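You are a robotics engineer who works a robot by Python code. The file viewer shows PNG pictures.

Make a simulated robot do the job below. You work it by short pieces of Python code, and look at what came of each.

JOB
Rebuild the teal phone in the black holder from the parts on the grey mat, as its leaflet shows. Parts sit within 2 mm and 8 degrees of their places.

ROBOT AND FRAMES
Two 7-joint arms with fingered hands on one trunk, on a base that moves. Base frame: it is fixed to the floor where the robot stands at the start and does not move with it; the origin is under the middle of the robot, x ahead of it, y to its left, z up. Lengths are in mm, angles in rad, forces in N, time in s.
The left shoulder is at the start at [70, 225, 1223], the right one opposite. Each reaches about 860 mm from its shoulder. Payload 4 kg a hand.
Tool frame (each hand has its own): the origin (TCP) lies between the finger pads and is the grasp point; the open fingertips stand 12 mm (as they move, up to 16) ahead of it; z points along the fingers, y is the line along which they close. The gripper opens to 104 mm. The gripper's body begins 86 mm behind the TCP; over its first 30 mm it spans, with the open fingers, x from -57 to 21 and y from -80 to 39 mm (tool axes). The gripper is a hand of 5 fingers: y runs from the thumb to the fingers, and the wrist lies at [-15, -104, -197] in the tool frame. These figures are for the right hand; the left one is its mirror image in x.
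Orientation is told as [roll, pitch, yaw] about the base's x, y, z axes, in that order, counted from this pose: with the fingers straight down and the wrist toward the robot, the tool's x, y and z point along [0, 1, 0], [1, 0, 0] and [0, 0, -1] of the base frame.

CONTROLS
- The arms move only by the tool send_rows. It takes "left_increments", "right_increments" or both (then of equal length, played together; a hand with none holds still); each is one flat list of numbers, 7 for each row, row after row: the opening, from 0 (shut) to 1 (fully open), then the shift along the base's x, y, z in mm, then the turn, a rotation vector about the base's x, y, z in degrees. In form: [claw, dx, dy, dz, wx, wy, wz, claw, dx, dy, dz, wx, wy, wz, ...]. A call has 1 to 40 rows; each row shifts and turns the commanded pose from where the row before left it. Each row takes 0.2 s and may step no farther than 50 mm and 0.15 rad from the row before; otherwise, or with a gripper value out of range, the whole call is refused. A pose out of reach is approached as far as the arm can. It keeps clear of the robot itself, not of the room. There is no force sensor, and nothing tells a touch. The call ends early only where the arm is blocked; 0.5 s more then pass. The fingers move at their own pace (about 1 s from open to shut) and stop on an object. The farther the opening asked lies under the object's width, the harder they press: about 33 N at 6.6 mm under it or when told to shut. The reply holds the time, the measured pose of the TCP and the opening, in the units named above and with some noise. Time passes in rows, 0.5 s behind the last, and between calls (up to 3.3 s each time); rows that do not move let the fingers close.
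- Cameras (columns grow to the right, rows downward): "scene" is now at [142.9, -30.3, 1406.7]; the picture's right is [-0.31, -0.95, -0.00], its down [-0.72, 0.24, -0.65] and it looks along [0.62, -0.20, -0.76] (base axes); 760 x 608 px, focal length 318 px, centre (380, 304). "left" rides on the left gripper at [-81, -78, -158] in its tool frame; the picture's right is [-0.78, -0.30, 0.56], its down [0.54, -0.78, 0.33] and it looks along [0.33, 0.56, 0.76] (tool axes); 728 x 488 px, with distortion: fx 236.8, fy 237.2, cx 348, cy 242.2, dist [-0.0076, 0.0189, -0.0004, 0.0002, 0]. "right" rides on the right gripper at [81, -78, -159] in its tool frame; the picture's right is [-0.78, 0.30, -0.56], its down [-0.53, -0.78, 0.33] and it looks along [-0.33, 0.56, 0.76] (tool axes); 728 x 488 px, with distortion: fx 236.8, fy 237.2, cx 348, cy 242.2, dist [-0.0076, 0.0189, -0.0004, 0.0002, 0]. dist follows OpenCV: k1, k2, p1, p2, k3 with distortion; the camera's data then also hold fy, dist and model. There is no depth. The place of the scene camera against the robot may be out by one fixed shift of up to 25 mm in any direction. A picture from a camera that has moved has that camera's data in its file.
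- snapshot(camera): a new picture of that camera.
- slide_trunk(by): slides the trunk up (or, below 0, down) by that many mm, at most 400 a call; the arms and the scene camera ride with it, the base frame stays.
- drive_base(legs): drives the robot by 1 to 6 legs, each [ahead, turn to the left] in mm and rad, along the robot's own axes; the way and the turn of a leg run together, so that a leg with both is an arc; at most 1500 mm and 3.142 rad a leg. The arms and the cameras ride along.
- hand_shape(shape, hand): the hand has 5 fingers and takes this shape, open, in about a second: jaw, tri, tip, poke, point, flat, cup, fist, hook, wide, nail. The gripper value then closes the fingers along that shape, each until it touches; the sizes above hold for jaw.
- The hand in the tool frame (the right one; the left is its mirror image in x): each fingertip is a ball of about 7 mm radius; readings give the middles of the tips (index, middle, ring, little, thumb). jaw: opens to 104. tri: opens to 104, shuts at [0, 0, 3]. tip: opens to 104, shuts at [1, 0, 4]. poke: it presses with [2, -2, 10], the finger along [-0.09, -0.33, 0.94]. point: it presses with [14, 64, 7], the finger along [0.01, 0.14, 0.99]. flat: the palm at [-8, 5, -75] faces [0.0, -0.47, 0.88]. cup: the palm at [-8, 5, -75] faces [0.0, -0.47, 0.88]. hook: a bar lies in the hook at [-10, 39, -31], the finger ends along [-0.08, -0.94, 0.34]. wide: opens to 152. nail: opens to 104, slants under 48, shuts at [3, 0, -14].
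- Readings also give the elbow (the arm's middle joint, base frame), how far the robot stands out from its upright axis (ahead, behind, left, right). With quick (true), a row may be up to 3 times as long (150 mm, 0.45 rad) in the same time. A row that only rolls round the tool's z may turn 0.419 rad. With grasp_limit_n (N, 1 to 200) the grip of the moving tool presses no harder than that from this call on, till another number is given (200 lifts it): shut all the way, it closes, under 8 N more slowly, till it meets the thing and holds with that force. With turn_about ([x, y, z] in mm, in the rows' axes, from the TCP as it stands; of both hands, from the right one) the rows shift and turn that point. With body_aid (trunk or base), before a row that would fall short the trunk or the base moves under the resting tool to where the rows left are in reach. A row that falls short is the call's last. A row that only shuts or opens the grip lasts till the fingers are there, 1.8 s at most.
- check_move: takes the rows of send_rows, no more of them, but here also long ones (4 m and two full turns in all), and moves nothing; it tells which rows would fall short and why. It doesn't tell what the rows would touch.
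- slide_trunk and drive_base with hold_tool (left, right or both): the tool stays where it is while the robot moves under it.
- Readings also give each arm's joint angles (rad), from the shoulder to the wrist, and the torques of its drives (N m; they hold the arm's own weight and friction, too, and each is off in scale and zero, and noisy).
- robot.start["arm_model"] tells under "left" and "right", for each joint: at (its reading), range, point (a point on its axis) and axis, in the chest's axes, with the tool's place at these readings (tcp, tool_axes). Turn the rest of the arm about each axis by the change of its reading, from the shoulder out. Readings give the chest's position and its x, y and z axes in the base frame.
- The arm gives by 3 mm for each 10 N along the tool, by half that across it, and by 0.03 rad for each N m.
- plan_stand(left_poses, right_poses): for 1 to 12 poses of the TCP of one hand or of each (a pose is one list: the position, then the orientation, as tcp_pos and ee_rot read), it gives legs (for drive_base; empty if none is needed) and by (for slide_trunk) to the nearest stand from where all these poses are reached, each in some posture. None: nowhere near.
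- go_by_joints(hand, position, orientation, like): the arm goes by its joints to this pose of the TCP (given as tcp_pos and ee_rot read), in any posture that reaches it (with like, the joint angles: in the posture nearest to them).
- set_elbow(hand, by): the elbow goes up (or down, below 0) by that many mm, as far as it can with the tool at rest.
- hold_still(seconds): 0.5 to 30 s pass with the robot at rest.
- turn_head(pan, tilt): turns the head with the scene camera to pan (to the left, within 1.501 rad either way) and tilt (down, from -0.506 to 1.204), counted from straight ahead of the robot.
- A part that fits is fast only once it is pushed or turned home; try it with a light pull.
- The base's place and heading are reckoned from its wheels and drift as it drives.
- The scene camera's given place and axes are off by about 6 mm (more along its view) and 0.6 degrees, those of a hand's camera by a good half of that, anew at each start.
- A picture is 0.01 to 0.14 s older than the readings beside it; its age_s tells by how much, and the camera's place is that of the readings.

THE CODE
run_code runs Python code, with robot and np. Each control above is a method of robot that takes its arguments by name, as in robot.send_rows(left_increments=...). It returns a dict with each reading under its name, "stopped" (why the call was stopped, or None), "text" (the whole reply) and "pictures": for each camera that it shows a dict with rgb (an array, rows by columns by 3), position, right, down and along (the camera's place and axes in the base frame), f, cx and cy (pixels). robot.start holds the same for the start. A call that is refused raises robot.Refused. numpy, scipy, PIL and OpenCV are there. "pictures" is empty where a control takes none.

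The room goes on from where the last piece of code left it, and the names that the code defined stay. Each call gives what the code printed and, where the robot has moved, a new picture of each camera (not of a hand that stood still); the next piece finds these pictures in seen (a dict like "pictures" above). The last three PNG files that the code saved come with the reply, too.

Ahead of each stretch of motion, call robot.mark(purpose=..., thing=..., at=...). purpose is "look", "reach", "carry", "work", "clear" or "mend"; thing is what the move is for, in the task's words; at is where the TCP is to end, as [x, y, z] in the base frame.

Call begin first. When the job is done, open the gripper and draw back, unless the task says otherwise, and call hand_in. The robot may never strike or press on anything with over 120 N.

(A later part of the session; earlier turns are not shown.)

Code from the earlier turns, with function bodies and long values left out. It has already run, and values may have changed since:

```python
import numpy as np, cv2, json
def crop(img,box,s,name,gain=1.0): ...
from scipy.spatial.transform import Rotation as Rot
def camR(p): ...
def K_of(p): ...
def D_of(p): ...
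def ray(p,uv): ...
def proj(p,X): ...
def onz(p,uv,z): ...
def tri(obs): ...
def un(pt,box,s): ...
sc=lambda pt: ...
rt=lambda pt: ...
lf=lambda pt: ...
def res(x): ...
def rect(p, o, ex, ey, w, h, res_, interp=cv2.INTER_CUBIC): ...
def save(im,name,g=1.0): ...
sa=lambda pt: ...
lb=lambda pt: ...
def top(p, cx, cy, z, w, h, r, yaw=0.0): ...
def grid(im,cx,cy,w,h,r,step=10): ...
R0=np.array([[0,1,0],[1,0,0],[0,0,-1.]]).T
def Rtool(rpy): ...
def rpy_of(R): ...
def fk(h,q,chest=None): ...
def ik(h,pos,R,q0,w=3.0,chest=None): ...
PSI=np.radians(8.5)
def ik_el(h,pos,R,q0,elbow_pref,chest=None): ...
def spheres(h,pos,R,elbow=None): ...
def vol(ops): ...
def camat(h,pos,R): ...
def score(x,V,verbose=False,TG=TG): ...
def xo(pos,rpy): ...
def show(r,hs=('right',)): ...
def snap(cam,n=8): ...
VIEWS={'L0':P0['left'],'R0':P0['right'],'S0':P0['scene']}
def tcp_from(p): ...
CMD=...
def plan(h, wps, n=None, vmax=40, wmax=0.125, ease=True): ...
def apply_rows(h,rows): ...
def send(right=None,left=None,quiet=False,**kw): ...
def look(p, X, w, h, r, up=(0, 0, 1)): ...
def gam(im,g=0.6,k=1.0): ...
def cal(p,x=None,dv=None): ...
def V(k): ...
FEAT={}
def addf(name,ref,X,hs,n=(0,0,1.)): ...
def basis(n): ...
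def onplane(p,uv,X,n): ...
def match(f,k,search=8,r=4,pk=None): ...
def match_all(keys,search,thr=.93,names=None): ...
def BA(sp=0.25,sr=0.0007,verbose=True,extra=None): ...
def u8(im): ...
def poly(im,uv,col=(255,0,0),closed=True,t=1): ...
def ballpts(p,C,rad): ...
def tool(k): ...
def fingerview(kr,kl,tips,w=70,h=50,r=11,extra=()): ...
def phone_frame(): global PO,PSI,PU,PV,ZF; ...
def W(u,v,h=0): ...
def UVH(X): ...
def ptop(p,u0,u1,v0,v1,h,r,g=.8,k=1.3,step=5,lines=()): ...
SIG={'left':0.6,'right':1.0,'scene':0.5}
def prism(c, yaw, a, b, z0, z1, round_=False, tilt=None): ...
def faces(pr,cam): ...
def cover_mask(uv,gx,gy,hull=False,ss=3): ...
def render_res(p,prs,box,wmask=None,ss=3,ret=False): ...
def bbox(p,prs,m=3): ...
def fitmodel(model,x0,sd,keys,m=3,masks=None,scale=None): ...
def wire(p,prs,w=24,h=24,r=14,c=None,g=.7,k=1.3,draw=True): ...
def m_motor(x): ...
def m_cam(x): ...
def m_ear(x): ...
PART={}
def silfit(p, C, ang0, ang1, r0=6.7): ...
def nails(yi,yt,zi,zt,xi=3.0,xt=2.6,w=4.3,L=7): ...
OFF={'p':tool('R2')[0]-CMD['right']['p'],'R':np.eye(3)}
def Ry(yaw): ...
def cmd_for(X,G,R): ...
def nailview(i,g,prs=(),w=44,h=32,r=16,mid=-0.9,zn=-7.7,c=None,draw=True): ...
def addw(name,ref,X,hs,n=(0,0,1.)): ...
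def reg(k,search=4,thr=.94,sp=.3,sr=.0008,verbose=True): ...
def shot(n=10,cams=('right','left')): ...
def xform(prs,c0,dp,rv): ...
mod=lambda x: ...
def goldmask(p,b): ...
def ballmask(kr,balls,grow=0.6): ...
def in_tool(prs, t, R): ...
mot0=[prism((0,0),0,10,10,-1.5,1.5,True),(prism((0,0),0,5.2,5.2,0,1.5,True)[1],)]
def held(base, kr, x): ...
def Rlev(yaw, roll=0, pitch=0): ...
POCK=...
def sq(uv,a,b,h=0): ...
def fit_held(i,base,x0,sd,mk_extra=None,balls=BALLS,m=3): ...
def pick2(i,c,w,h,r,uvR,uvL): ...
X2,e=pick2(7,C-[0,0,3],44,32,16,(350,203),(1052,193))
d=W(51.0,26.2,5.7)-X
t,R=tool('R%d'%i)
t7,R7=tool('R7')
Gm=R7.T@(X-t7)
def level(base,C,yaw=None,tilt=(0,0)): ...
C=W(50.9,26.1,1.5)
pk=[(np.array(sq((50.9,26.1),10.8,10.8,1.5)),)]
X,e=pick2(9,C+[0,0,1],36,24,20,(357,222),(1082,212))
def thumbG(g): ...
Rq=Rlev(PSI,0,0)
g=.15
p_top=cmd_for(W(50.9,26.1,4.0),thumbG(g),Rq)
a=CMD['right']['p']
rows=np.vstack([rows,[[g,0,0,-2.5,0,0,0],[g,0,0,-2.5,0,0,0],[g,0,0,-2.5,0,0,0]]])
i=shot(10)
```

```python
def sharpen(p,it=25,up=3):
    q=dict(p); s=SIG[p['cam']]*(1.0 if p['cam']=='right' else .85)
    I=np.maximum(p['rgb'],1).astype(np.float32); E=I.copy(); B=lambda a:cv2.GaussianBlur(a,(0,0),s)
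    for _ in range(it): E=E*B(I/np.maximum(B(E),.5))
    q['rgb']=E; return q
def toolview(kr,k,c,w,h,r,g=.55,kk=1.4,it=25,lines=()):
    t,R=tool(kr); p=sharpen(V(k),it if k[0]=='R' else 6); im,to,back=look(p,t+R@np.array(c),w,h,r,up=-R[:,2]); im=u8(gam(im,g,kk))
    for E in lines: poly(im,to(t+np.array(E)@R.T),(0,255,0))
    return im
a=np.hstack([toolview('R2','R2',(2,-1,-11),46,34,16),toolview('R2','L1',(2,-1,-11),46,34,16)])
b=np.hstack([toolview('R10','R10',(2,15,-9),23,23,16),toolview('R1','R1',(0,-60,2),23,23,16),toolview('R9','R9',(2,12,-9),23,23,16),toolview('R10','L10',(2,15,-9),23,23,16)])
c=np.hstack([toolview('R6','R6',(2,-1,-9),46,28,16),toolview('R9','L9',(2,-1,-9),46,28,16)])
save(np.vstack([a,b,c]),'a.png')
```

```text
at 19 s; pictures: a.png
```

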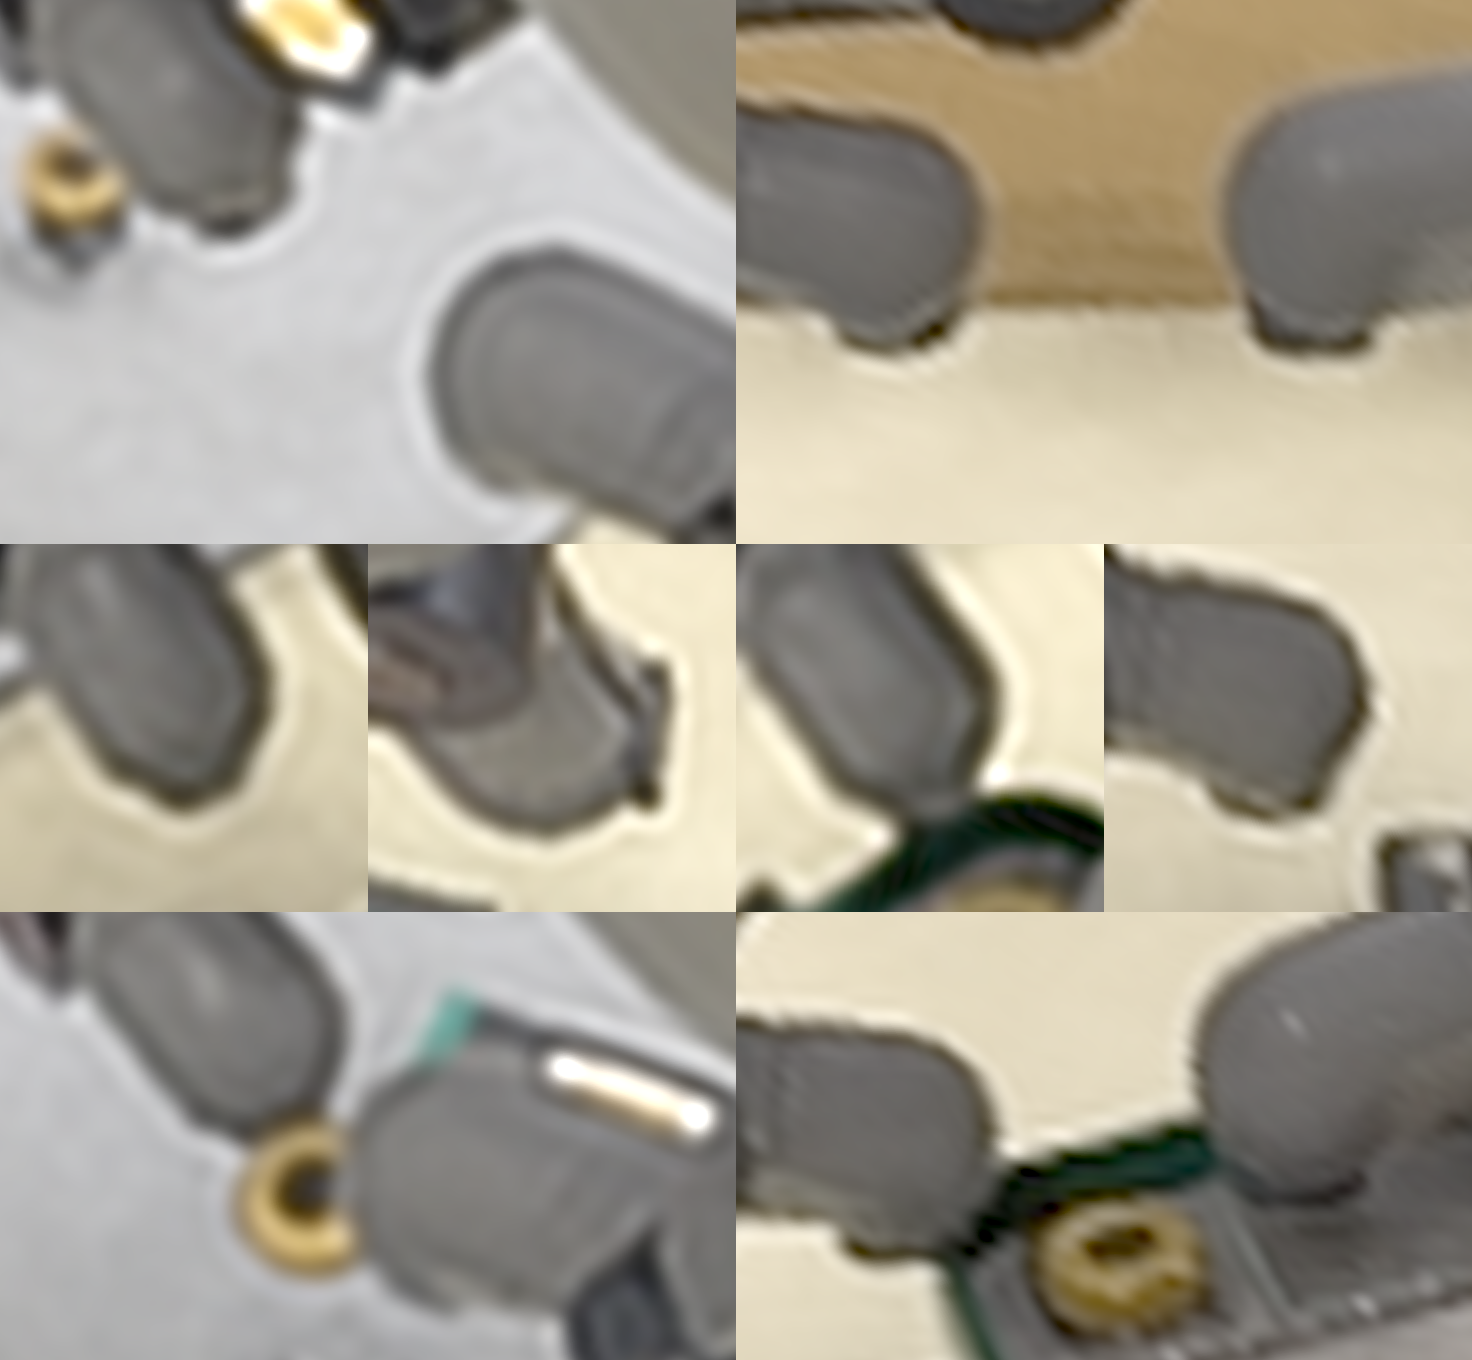

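```python
def tv_back(kr,k,c,w,h,r,uv):
    t,R=tool(kr); p=V(k); _,to,back=look(p,t+R@np.array(c),w,h,r,up=-R[:,2]); return (p,back(uv)[0])
def tt(kr,obs):
    X,e=tri(obs); t,R=tool(kr); return (R.T@(X-t)).round(2),e
c=(2,-1,-11)
print('R2 index front',tt('R2',[tv_back('R2','R2',c,46,34,16,(228,240)),tv_back('R2','L1',c,46,34,16,(908-736,354))]))
print('R2 index back',tt('R2',[tv_back('R2','R2',c,46,34,16,(150,205)),tv_back('R2','L1',c,46,34,16,(836-736,338))]))
print('R2 thumb back',tt('R2',[tv_back('R2','R2',c,46,34,16,(503,496)),tv_back('R2','L1',c,46,34,16,(1372-736,352))]))
c=(2,15,-9)
print('R10 index front',tt('R10',[tv_back('R10','R10',c,23,23,16,(185,814-544)),tv_back('R10','L10',c,23,23,16,(1298-1104,822-544))]))
print('R10 index back',tt('R10',[tv_back('R10','R10',c,23,23,16,(105,765-544)),tv_back('R10','L10',c,23,23,16,(1210-1104,800-544))]))
c=(2,-1,-9)
p,uv=tv_back('R6','R6',c,46,28,16,(450,1314-912)); t,R=tool('R6')
for z in(-4,-5,-6,-7): print('thumb back R6',z,(R.T@(onplane(p,uv,t+R@np.array([0,0,z]),R[:,2])-t)).round(1))
t,R=tool('R1')
for uv in((668-368,662-544),(657-368,808-544)):
    p,u=tv_back('R1','R1',(0,-60,2),23,23,16,uv); print('thumb open',(R.T@(onplane(p,u,t+R@np.array([0,0,6]),R[:,2])-t)).round(1))
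```

```text
R2 index front (array([ 3.67, 10.79, -5.53]), [array([ 0.6, -0.5]), array([0.4, 0.3])])
R2 index back (array([ 6.61, 15.01, -8.14]), [array([ 0.7, -0.6]), array([0.5, 0.4])])
R2 thumb back (array([  6.23, -17.49,  -7.83]), [array([-0.3,  0.2]), array([-0.2, -0.1])])
R10 index front (array([ 2.52, 14.19, -1.86]), [array([ 0.3, -0.1]), array([0.2, 0.2])])
R10 index back (array([ 4.92, 19.42, -4.81]), [array([ 1.1, -0.5]), array([0.5, 0.7])])
thumb back R6 -4 [  5.2 -11.8  -4. ]
thumb back R6 -5 [  5.7 -12.2  -5. ]
thumb back R6 -6 [  6.1 -12.7  -6. ]
thumb back R6 -7 [  6.6 -13.2  -7. ]
thumb open [ -8.6 -65.4   6. ]
thumb open [  1.7 -67.4   6. ]
at 19 s; pictures: none, as the robot has not moved
```

```python
x=PART['ear'].copy(); x[[2,6,7,8]]=[830.2,4.3,8,821.8]; x[0:2]=[596.3,-254.6]
PART['ear'],e=fitmodel(m_ear,x,[2,2,.2,1,.5,.5,.2,.3,.2,.1,1,1],['L0','L1','R1','R2','R3','R6'],m=2); print(PART['ear'].round(2).tolist(),e)
for nm,ks in(('blue',['L0','L1','R0','L9']),('red',['L0','L1','R1','R2','R3','R6']),('silver',['L0','L1','R1','R2','R3','R6'])):
    x=PART[nm].copy(); x[2]=830.2; x[7]=821.8; x[:2]+=[-.5,-.7]
    PART[nm],e=fitmodel(m_cam,x,[2,2,.2,1,.5,.5,.5,.2,.1,.5,1],ks,m=2); print(nm,PART[nm].round(2).tolist(),e)
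OFF['p']=np.array([0.1,0.1,-1.3])
GN=np.array([2.2,0.4,-5.2])   # middle of the nails' lower edges
Rg=Ry(PSI-np.radians(8)); pg=cmd_for([*PART['ear'][:2],830.8],GN,Rg); print(pg)
robot.mark(purpose='reach',thing='earpiece',at=[float(v) for v in pg.round()])
a=CMD['right']['p']
rows=plan('right',[(a+[1,0,14],None,None),((a+pg)/2*[1,1,0]+[0,0,853],Ry(PSI-.07),None),(pg+[0,0,13],Rg,None),(pg,None,None)],vmax=28); print(len(rows))
r=send(right=rows)
i=shot(12)
def m_ear_at(x): return m_ear(x)[1:]
t,R=tool('R%d'%i); print('ear bottom in tool',(R.T@(np.r_[PART['ear'][:2],830.2]-t)).round(2))
C=W(50.9,26.1,1.5)
save(np.vstack([nailview(i,21.5,m_ear_at(PART['ear']),mid=.2,zn=-5.2),np.hstack([wire(V('L9'),level(mot0,C),44,20,16,C),wire(V('L%d'%i),level(mot0,C),44,20,16,C)])]),'a.png')
```

```text
[596.36, -254.82, 829.92, 832.41, 6.47, 12.37, 6.33, 8.37, 821.49, 0.15, 5.08, 10.83] 4.199280893225295
blue [653.69, -314.56, 830.9, 832.95, 7.6, 5.26, 5.11, 821.7, 0.18, 1.35, 4.23] 4.986334635825279
red [647.63, -273.34, 829.78, 832.51, 9.39, 7.17, 7.19, 821.44, 0.15, 1.38, 4.78] 5.570825606502214
silver [641.26, -229.9, 829.72, 833.12, 14.6, 9.76, 10.58, 821.24, 0.17, 0.86, 6.51] 6.139169806540741
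[ 595.91722032 -257.12584122  826.9       ]
8
t 20.8 stopped None
right [595.7, -257.5, 826.4] [0.002, 0.005, 0.029] gap 15.7 tips [[2.1, 15.2, -12.8], [-8.6, -4.1, -47.0], [-24.5, -7.8, -56.1], [-35.9, -7.8, -62.2], [3.6, -16.7, -14.8]] q [0.572, 0.709, -0.723, 1.627, 0.529, -1.107, 0.614] tq [7.25, 4.93, 8.34, 7.93, -0.46, 0.45, 0.05]
  cmd right [ 595.92 -257.13  826.9 ] [0.     0.     0.0253] 0.15 pics []
R11 11 rms 0.08 dv [ 1.52  0.16 -1.45] [ 0.2 -0.3 -0.4] []
L11 29 rms 0.07 dv [0.01 0.18 0.14] [-0.5 -0.6 -0. ] []
shot 11 tool [ 595.76 -256.57  825.28] [0.0052 0.002  0.026 ] off [-0.16  0.55 -1.62] [5.1 2.1 0.7]
ear bottom in tool [ 1.76  0.64 -4.91]
at 21 s; pictures: scene, right, a.png
```

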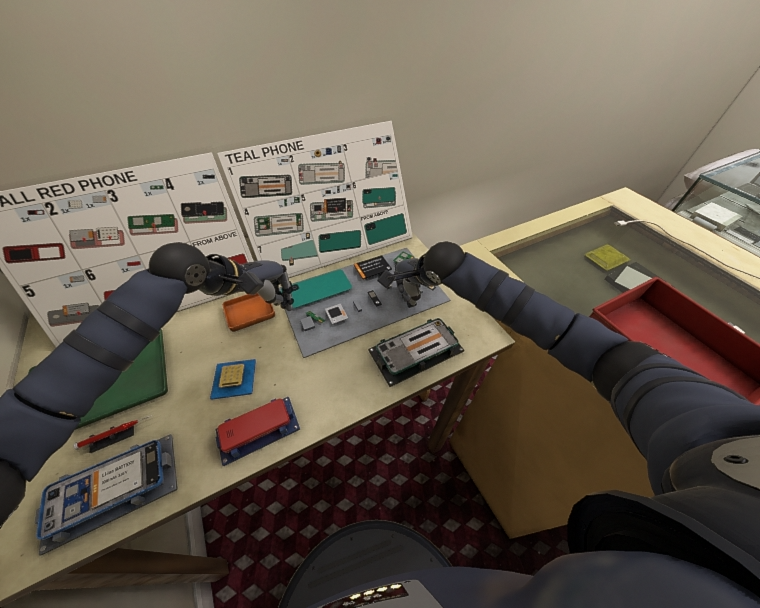

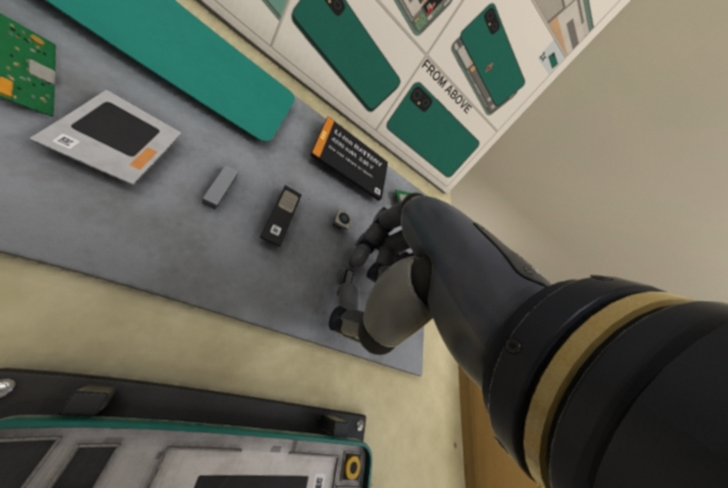

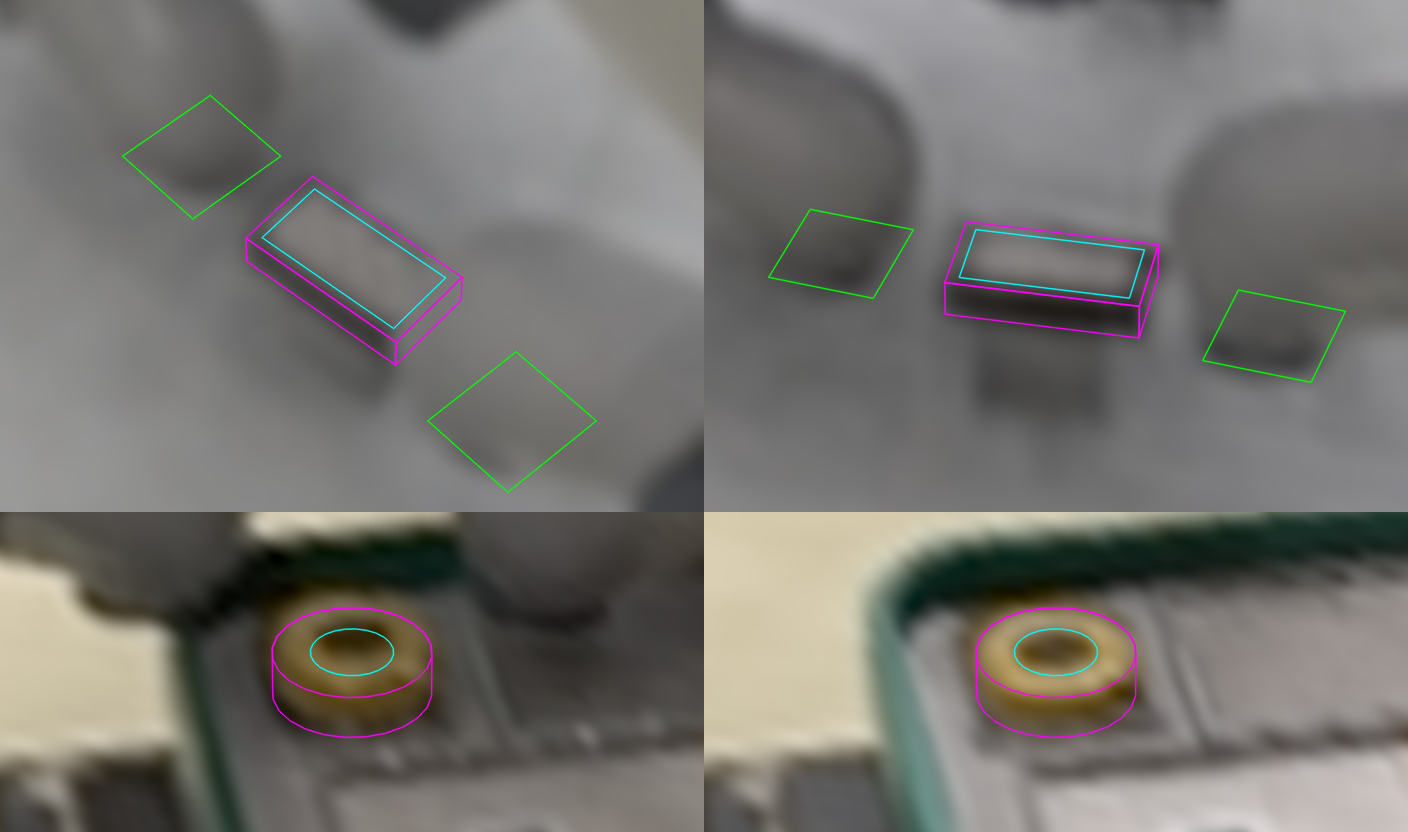

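```python
t,R=tool('R11'); d=R@np.array([-0.3,0.1,0.5])
r=send(right=[[.09,*d,0,0,0],[.09,0,0,0,0,0,0],[.09,0,0,0,0,0,0],[0,0,0,0,0,0,0]],grasp_limit_n=5)
i=shot(12)
save(np.vstack([nailview(i,None,m_ear_at(PART['ear']),w=36,h=22,r=20),nailview(i,None,m_ear_at(PART['ear']),w=36,h=22,r=20,draw=False)]),'a.png')
```

```text
t 22.7 stopped None
right [595.9, -257.6, 827.4] [0.003, 0.002, 0.026] gap 8.4 tips [[4.2, 11.1, -12.6], [-8.0, -2.2, -56.4], [-25.3, -5.9, -64.5], [-36.9, -7.1, -69.2], [2.5, -11.8, -15.0]] q [0.572, 0.709, -0.723, 1.627, 0.531, -1.105, 0.613] tq [7.24, 5.47, 7.24, 6.84, -0.18, 0.1, 0.0]
  cmd right [ 596.02 -257.42  826.4 ] [0.     0.     0.0253] 0.0 pics []
R12 10 rms 0.07 dv [ 1.56  0.19 -1.27] [-0.2 -0.  -0.3] []
L12 29 rms 0.07 dv [0.05 0.16 0.08] [-0.4 -0.5  0. ] []
shot 12 tool [ 596.31 -257.1   826.09] [0.0049 0.0006 0.0258] off [ 0.28  0.33 -0.31] [4.8 0.7 0.6]
at 23 s; pictures: scene, right, a.png
```

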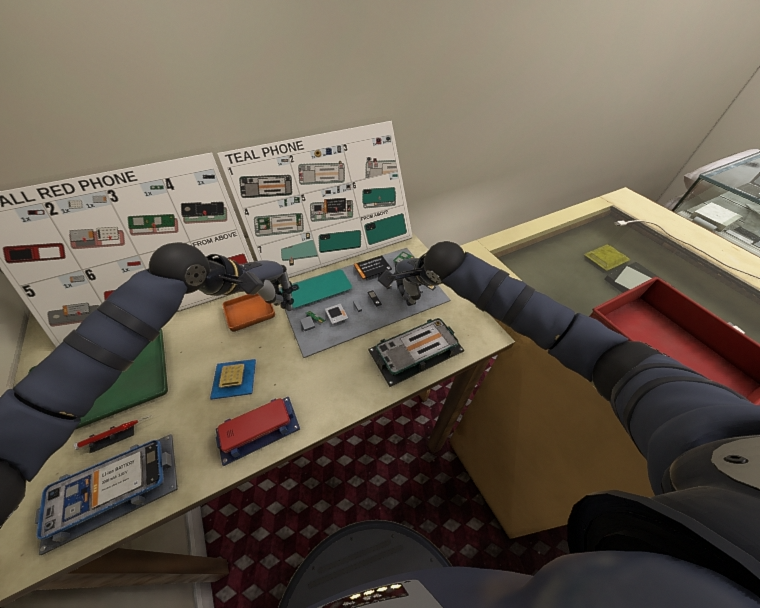

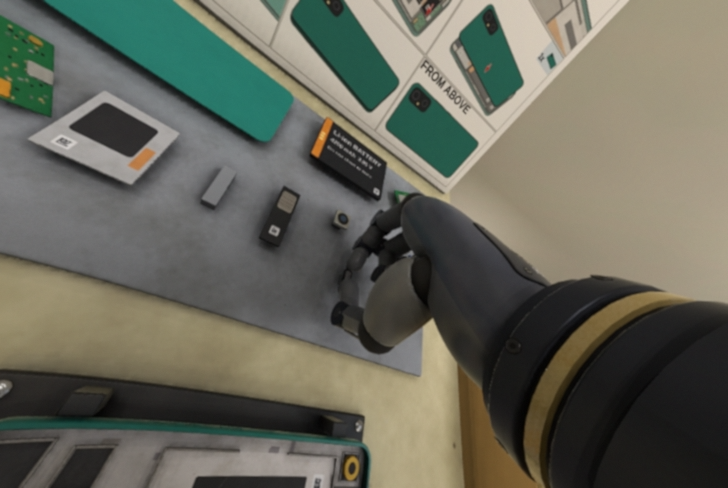

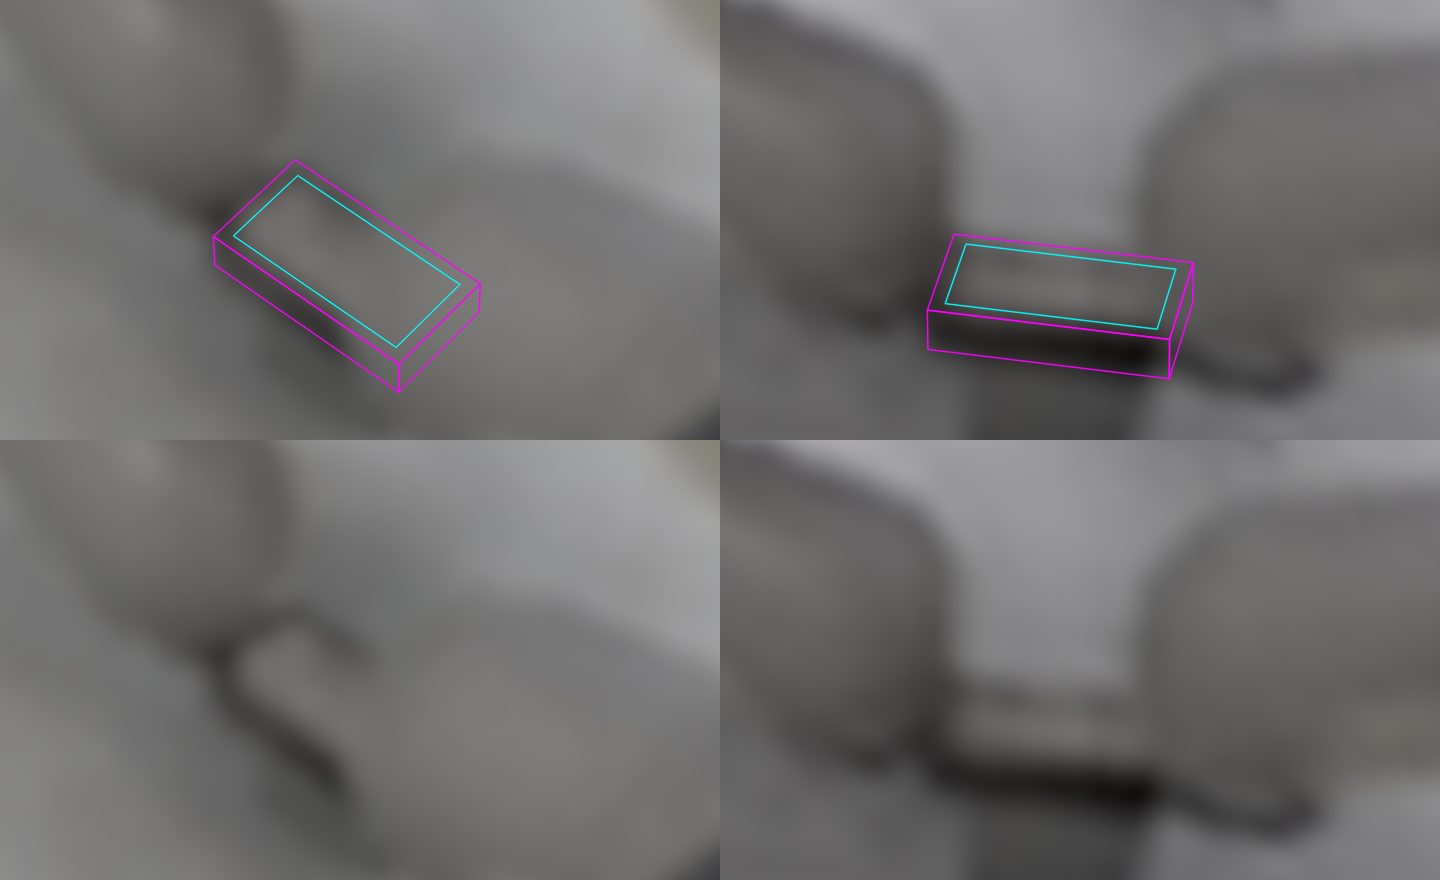

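```python
POCK.update(ear=(-89.3,-2.5),blue=(-88.9,-19.4),red=(-63.85,24.3))
ear0=[prism((0,0),0,6.47,12.4,-1.3,1.3),(prism((0,0),0,5.08,10.83,0,1.3)[1],)]
Ge=np.array([2.2,0.3,-5.0]); OFF['p']=np.array([0.1,0,-1.0])
pp=cmd_for(W(*POCK['ear'],9),Ge,CMD['right']['R'])
robot.mark(purpose='carry',thing='earpiece',at=[float(v) for v in (pp-[0,0,6]).round()])
r=send(right=[[0,0,0,6,0,0,0],[0,0,0,8,0,0,0],[0,0,0,8,0,0,0]])
if r['right_finger_gap']>4:
    a=CMD['right']['p']
    r=send(right=plan('right',[((a+pp)/2+[0,0,12],None,0),(pp+[0,0,5],None,0),(pp,None,0)],vmax=36))
i=shot(20)
BALLS=[(3.5,11.5,-13,6.2),(1.5,-11.5,-14.3,7.6),(1.5,-17,-15.5,7.6),(3.5,17,-14.5,6.2)]
x,C=fit_held(i,ear0,[*Ge,0,0,.14],[2,2,2,.15,.15,.3],balls=BALLS,m=2)
pk=[(np.array(sq(POCK['ear'],7.2,13.3,1.5)),)]
save(np.vstack([nailview(i,None,held(ear0,'R%d'%i,x)+pk,w=36,h=26,r=20,c=C-[0,0,2]),nailview(i,None,pk,w=36,h=26,r=20,c=C-[0,0,2],draw=False)]),'a.png')
```

```text
t 23.8 stopped None
right [596.9, -258.0, 847.5] [0.003, 0.002, 0.026] gap 7.8 tips [[4.2, 11.1, -12.6], [-8.7, -2.0, -57.3], [-25.3, -5.9, -64.5], [-36.9, -7.1, -69.2], [2.5, -11.8, -15.0]] q [0.602, 0.73, -0.726, 1.662, 0.557, -1.147, 0.623] tq [8.06, 5.26, 9.06, 7.23, -0.26, 0.35, 0.0]
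  cmd right [ 596.02 -257.42  848.4 ] [0.     0.     0.0253] 0.0 pics []
t 25.9 stopped None
right [440.1, -161.7, 845.6] [0.003, 0.002, 0.026] gap 7.8 tips [[4.2, 11.1, -12.6], [-8.7, -2.0, -57.3], [-25.3, -5.9, -64.5], [-36.9, -7.1, -69.2], [2.5, -11.8, -15.0]] q [0.342, 0.733, -0.826, 2.208, 0.229, -1.438, 0.983] tq [4.63, 3.53, 6.62, 7.76, -0.45, 0.29, -0.01]
  cmd right [ 440.15 -161.19  845.86] [0.     0.     0.0253] 0.0 pics []
R13 20 rms 0.11 dv [-0.41 -0.31  0.56] [-1.7 -0.5  1.2] []
L13 27 rms 0.24 dv [0.11 0.11 0.3 ] [-0.4  0.1  0.2] [('earG', [-0.7, -1.6])]
shot 13 tool [ 439.42 -161.84  844.94] [0.0049 0.0017 0.0253] off [-0.72 -0.65 -0.93] [4.8 1.8 0. ]
in tool [ 2.95  0.45 -4.39  0.07 -0.03  0.19] err 4.7 uvh [-89.5   -3.16   8.47] tilt deg (about v, about left, yaw) [ 4.4 -1.9  3. ]
at 26 s; pictures: scene, right, a.png
```

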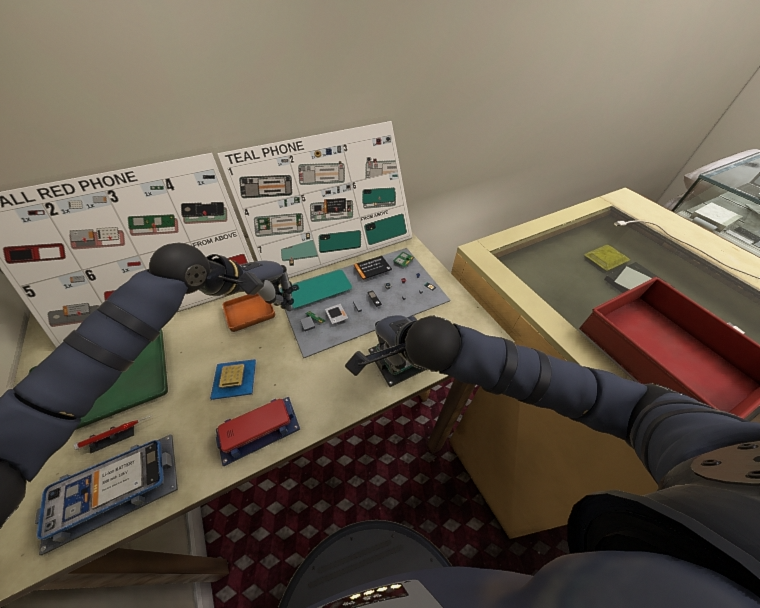

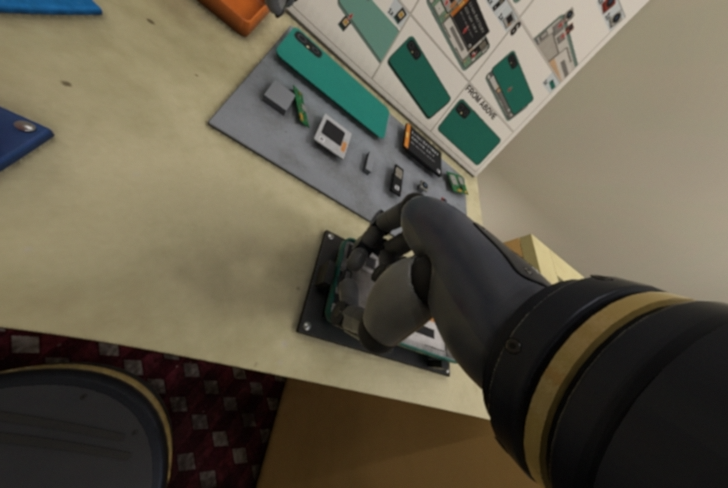

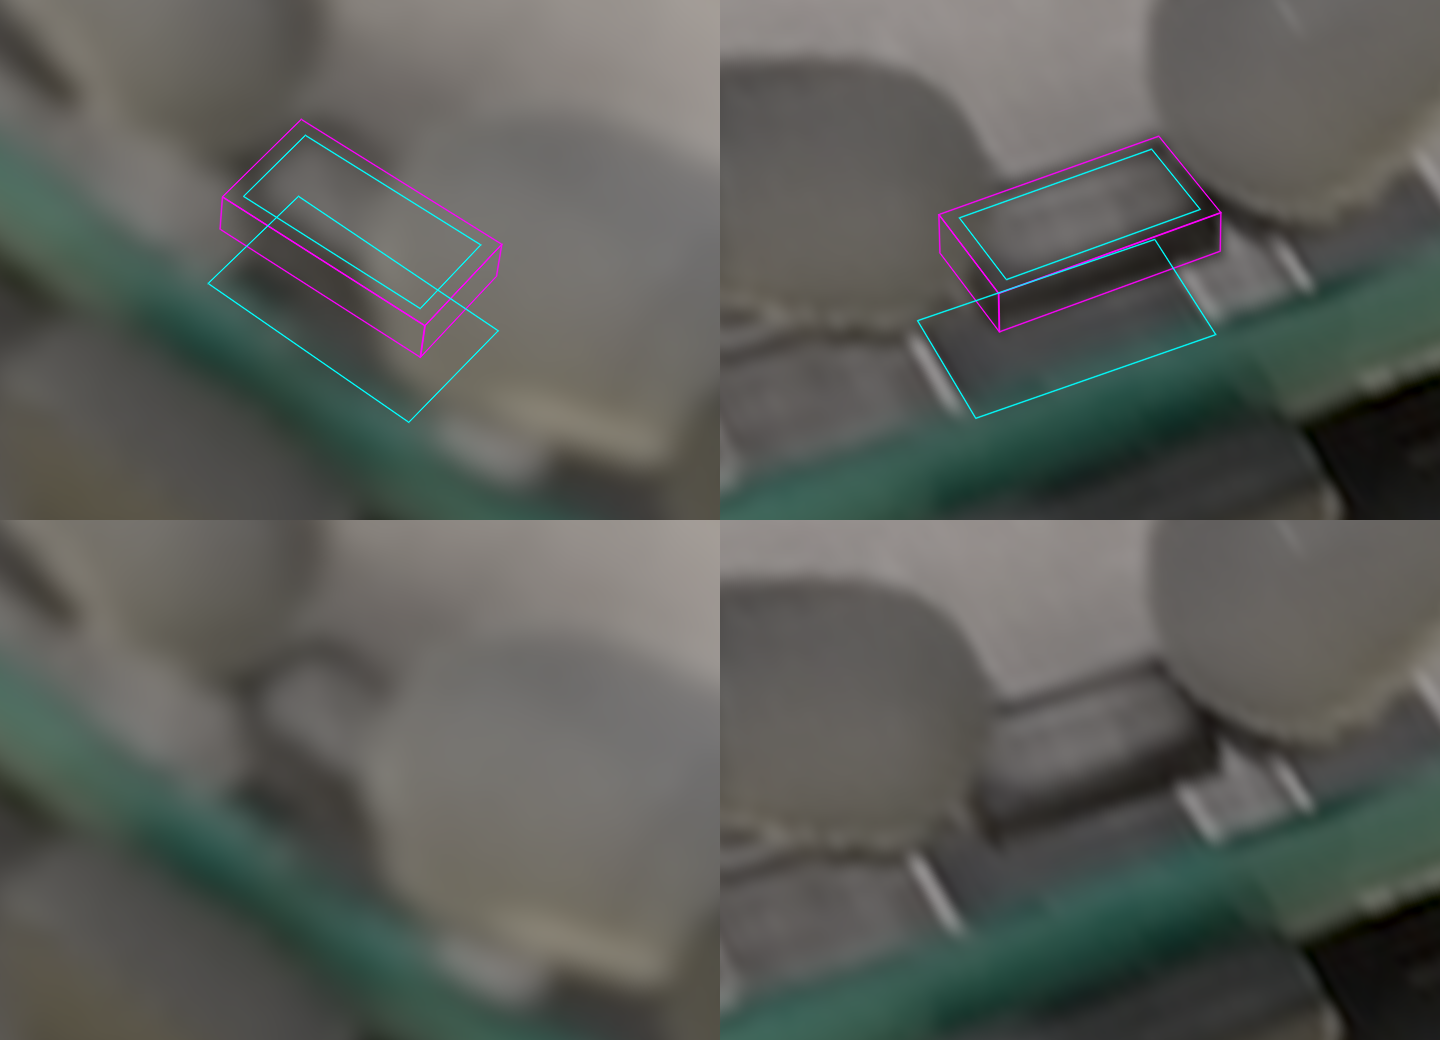

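```python
FEAT['earG']['static']=False
def move_part(i,x,uvh,dyaw=0,droll=0,dpitch=0,n=2,g=0,**kw):
    # bring the held part's centre (x[:3] in the tool frame of shot i) to uvh, turning the hand about it
    t,R=tool('R%d'%i); Q=Rot.from_rotvec(np.radians(PV*droll-PU*dpitch+np.array([0,0,dyaw]))).as_matrix()
    c=VIEWS['R%d'%i]['cmd']; t2=W(*uvh)-Q@R@np.array(x[:3])
    return send(right=plan('right',[(c['p']+t2-t,Q@c['R'],g)],n=n),**kw)
r=move_part(13,x,(*POCK['ear'],3.2),dyaw=-2.7,n=3)
i=shot(20)
x,C=fit_held(i,ear0,x,[1,1,1,.1,.1,.1],balls=BALLS,m=2)
save(np.vstack([nailview(i,None,held(ear0,'R%d'%i,x)+pk,w=36,h=22,r=20,c=C),nailview(i,None,pk,w=36,h=22,r=20,c=C,draw=False)]),'a.png')
```

```text
t 27.0 stopped None
right [440.9, -161.0, 841.2] [0.004, 0.002, -0.02] gap 7.8 tips [[4.2, 11.1, -12.6], [-8.7, -2.0, -57.3], [-25.3, -5.9, -64.5], [-36.9, -7.1, -69.2], [2.5, -11.8, -15.0]] q [0.333, 0.71, -0.827, 2.194, 0.194, -1.463, 1.016] tq [4.28, 4.05, 6.3, 8.65, -0.63, 0.25, 0.06]
  cmd right [ 440.69 -161.26  840.59] [ 0.      0.     -0.0219] 0.0 pics []
R14 18 rms 0.12 dv [0.43 0.26 0.82] [-0.6 -0.9  0. ] []
L14 26 rms 0.06 dv [0.04 0.1  0.26] [-0.4 -0.2  0.2] []
shot 14 tool [ 440.77 -161.32  840.23] [ 0.0049  0.0025 -0.023 ] off [ 0.08 -0.06 -0.36] [ 5.   2.4 -1.2]
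in tool [ 3.56  0.55 -5.35  0.1   0.01  0.16] err 4.3 uvh [-90.32  -1.4    4.73] tilt deg (about v, about left, yaw) [ 6.3 -0.2 -1.4]
at 27 s; pictures: scene, right, a.png
```

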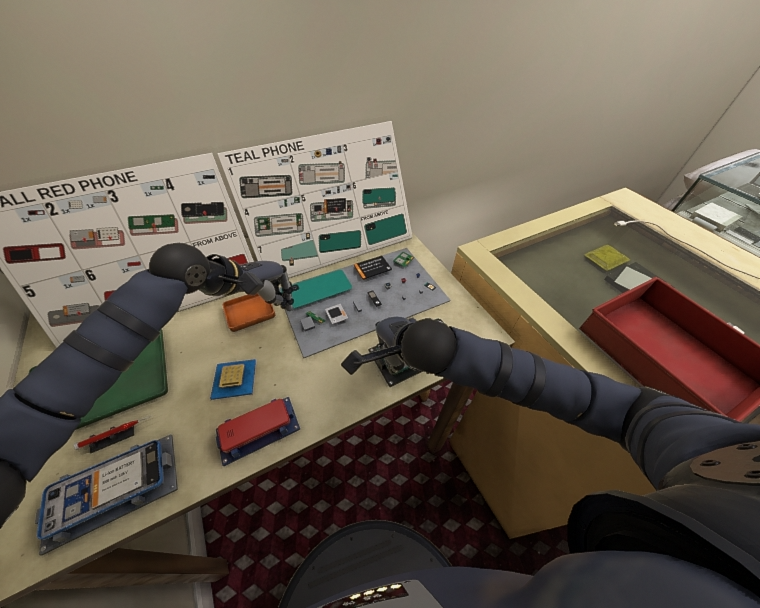

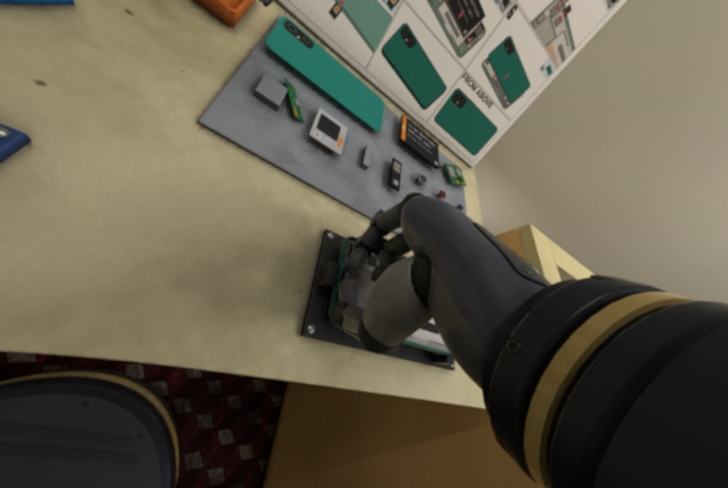

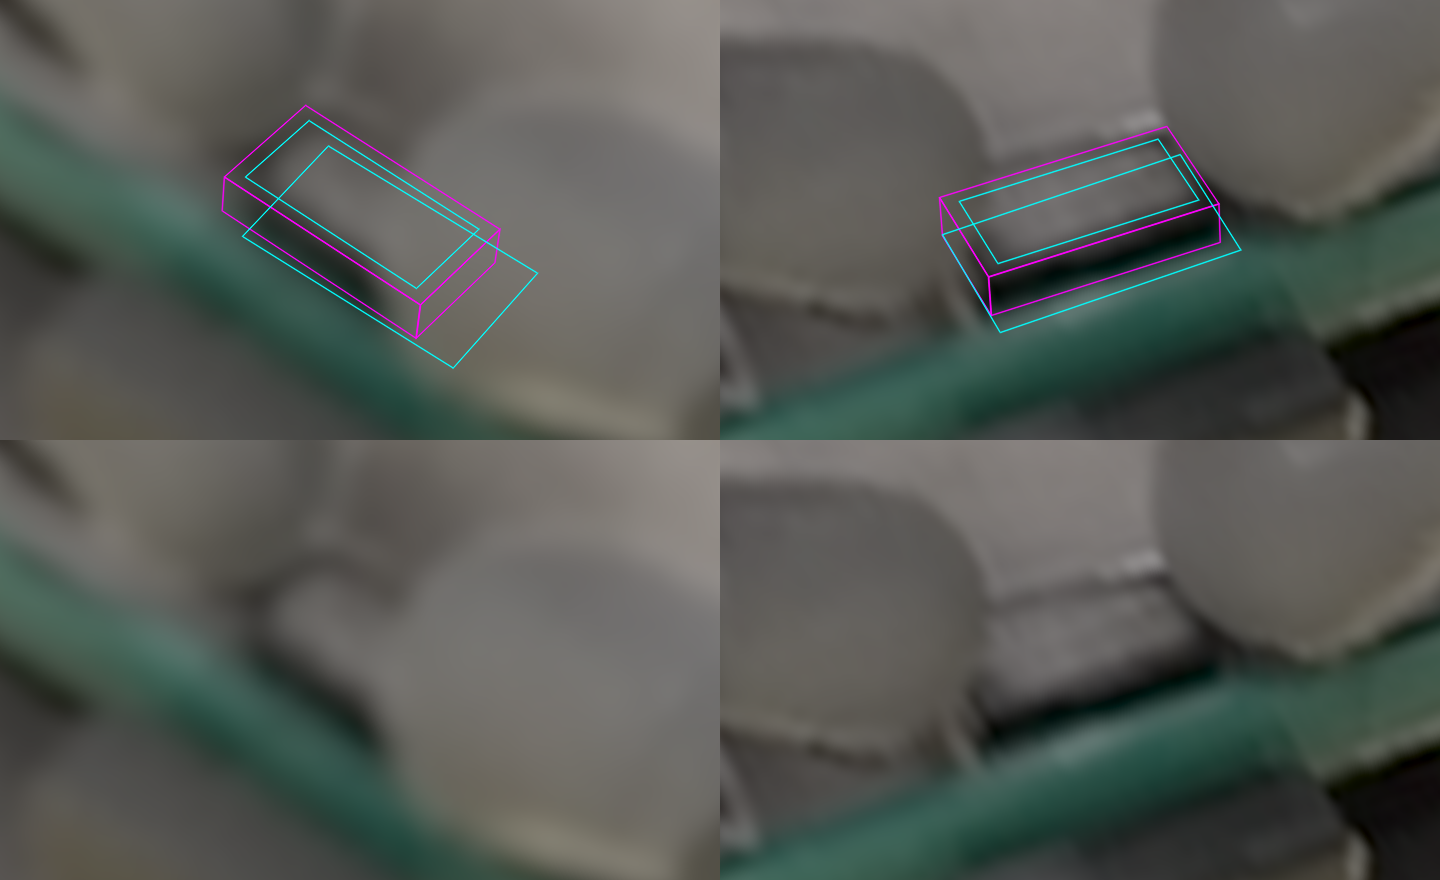

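```python
x=np.array([2.75,.45,-4.45,.05,-.02,.185])
def where(i,x):
    t,R=tool('R%d'%i); C=t+R@np.array(x[:3]); Q=Rot.from_euler('z',-PSI).as_matrix()@R@R0.T@Rot.from_rotvec(x[3:]).as_matrix()
    print('part uvh',UVH(C).round(2),'deg',np.degrees(Rot.from_matrix(Q).as_rotvec()).round(1)); return C
where(14,x)
r=move_part(14,x,(*POCK['ear'],2.4),n=2)
i=shot(14); C=where(i,x)
save(np.vstack([nailview(i,None,held(ear0,'R%d'%i,x)+pk,w=36,h=20,r=20,c=C),nailview(i,None,pk,w=36,h=20,r=20,c=C,draw=False)]),'a.png')
```

```text
part uvh [-89.55  -1.64   3.83] deg [ 3.  -1.3 -0.2]
t 27.6 stopped None
right [440.1, -160.8, 840.2] [0.004, 0.002, -0.02] gap 7.6 tips [[4.2, 11.1, -12.6], [-8.7, -2.0, -57.3], [-25.3, -5.9, -64.5], [-36.9, -7.1, -69.2], [2.5, -11.8, -15.0]] q [0.33, 0.714, -0.827, 2.196, 0.192, -1.459, 1.018] tq [3.85, 4.52, 5.85, 7.75, -0.43, -0.06, 0.01]
  cmd right [ 439.89 -161.64  839.16] [ 0.      0.     -0.0219] 0.0 pics []
R15 18 rms 0.13 dv [-0.22 -0.01  0.52] [ 0.8  0.2 -0.7] []
L15 25 rms 0.04 dv [0.12 0.09 0.28] [-0.4 -0.1  0.1] []
shot 15 tool [ 439.8  -162.03  839.69] [ 0.0045  0.0021 -0.0227] off [-0.08 -0.39  0.54] [ 4.6  2.  -0.8]
part uvh [-89.    -2.72   3.29] deg [ 3.  -1.3 -0.2]
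at 28 s; pictures: scene, a.png
```

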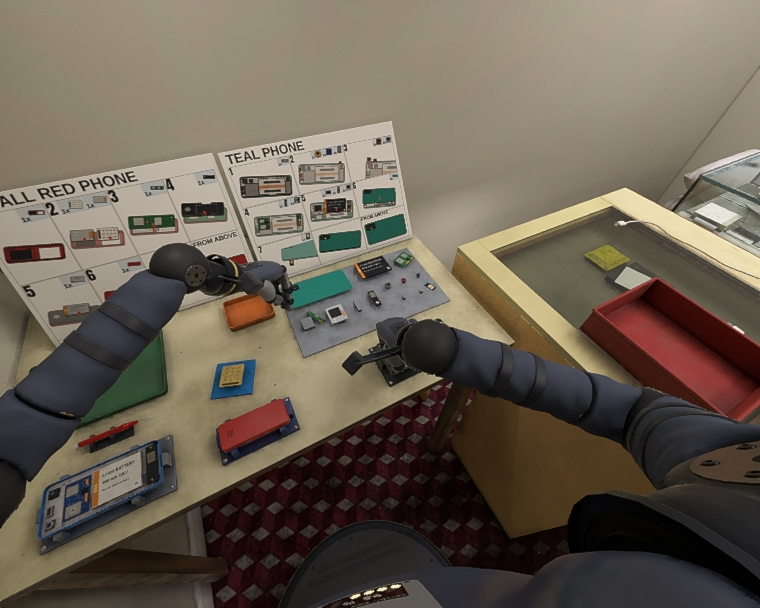

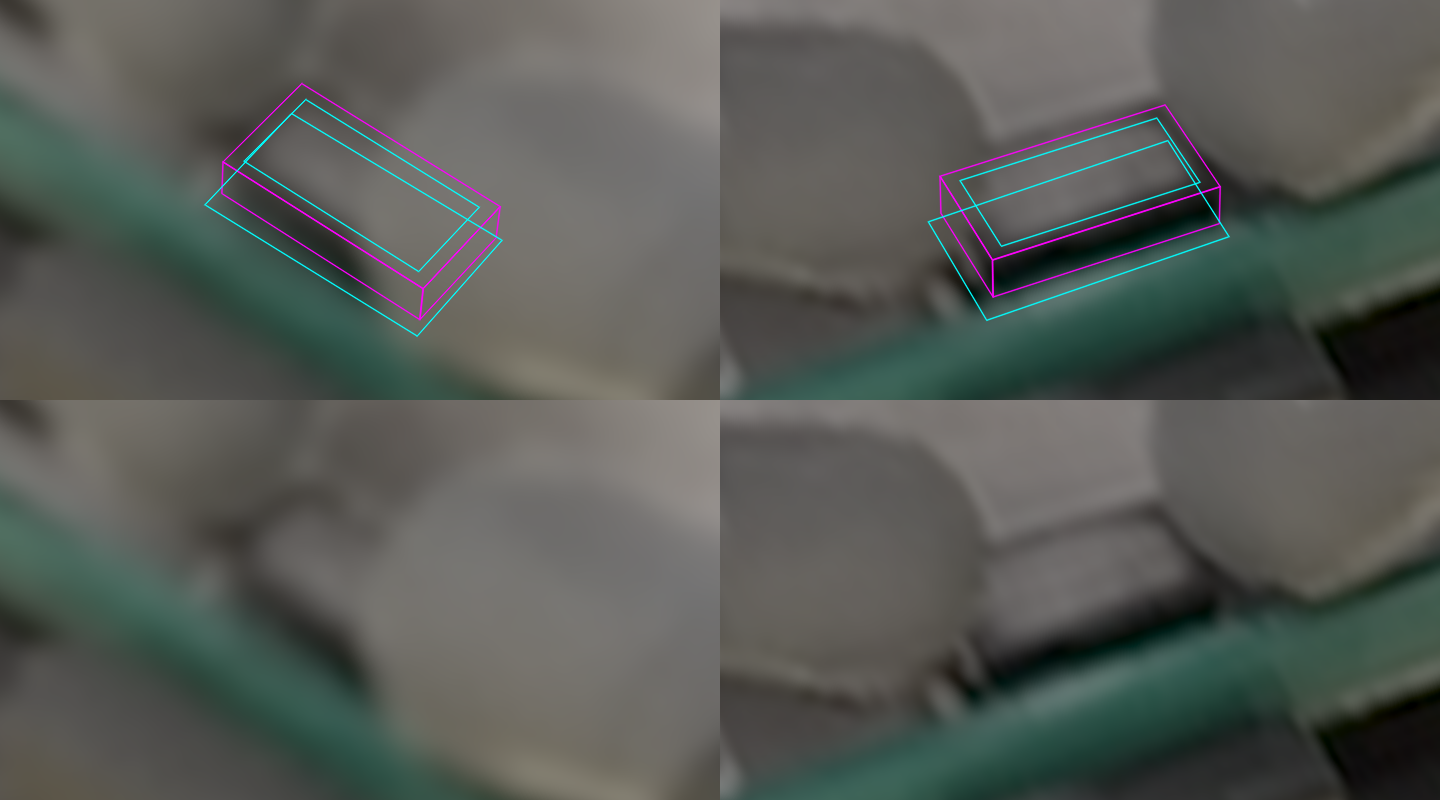

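```python
r=send(right=[[0.13,0,0,0,0,0,0]])
i=shot(14); C=W(*POCK['ear'],2.2)
save(np.vstack([nailview(i,None,level(ear0,C),w=36,h=20,r=20,c=C),nailview(i,None,pk,w=36,h=20,r=20,c=C,draw=False)]),'a.png')
```

```text
t 28.5 stopped None
right [440.3, -161.9, 839.4] [0.004, 0.002, -0.02] gap 13.9 tips [[2.7, 14.0, -13.5], [-8.7, -2.0, -57.3], [-25.3, -5.9, -64.5], [-36.9, -7.1, -69.2], [2.9, -13.9, -16.0]] q [0.328, 0.714, -0.827, 2.196, 0.192, -1.459, 1.018] tq [4.59, 4.05, 5.79, 8.01, -0.4, 0.1, -0.02]
  cmd right [ 439.89 -161.64  839.16] [ 0.      0.     -0.0219] 0.13 pics []
R16 18 rms 0.15 dv [-1.24 -1.1  -0.38] [-1.6 -0.  -0.3] []
L16 26 rms 0.05 dv [0.14 0.12 0.31] [-0.3 -0.   0.2] []
shot 16 tool [ 439.27 -162.33  839.09] [ 0.0044  0.0035 -0.0226] off [-0.62 -0.69 -0.07] [ 4.5  3.4 -0.8]
at 29 s; pictures: scene, right, a.png
```

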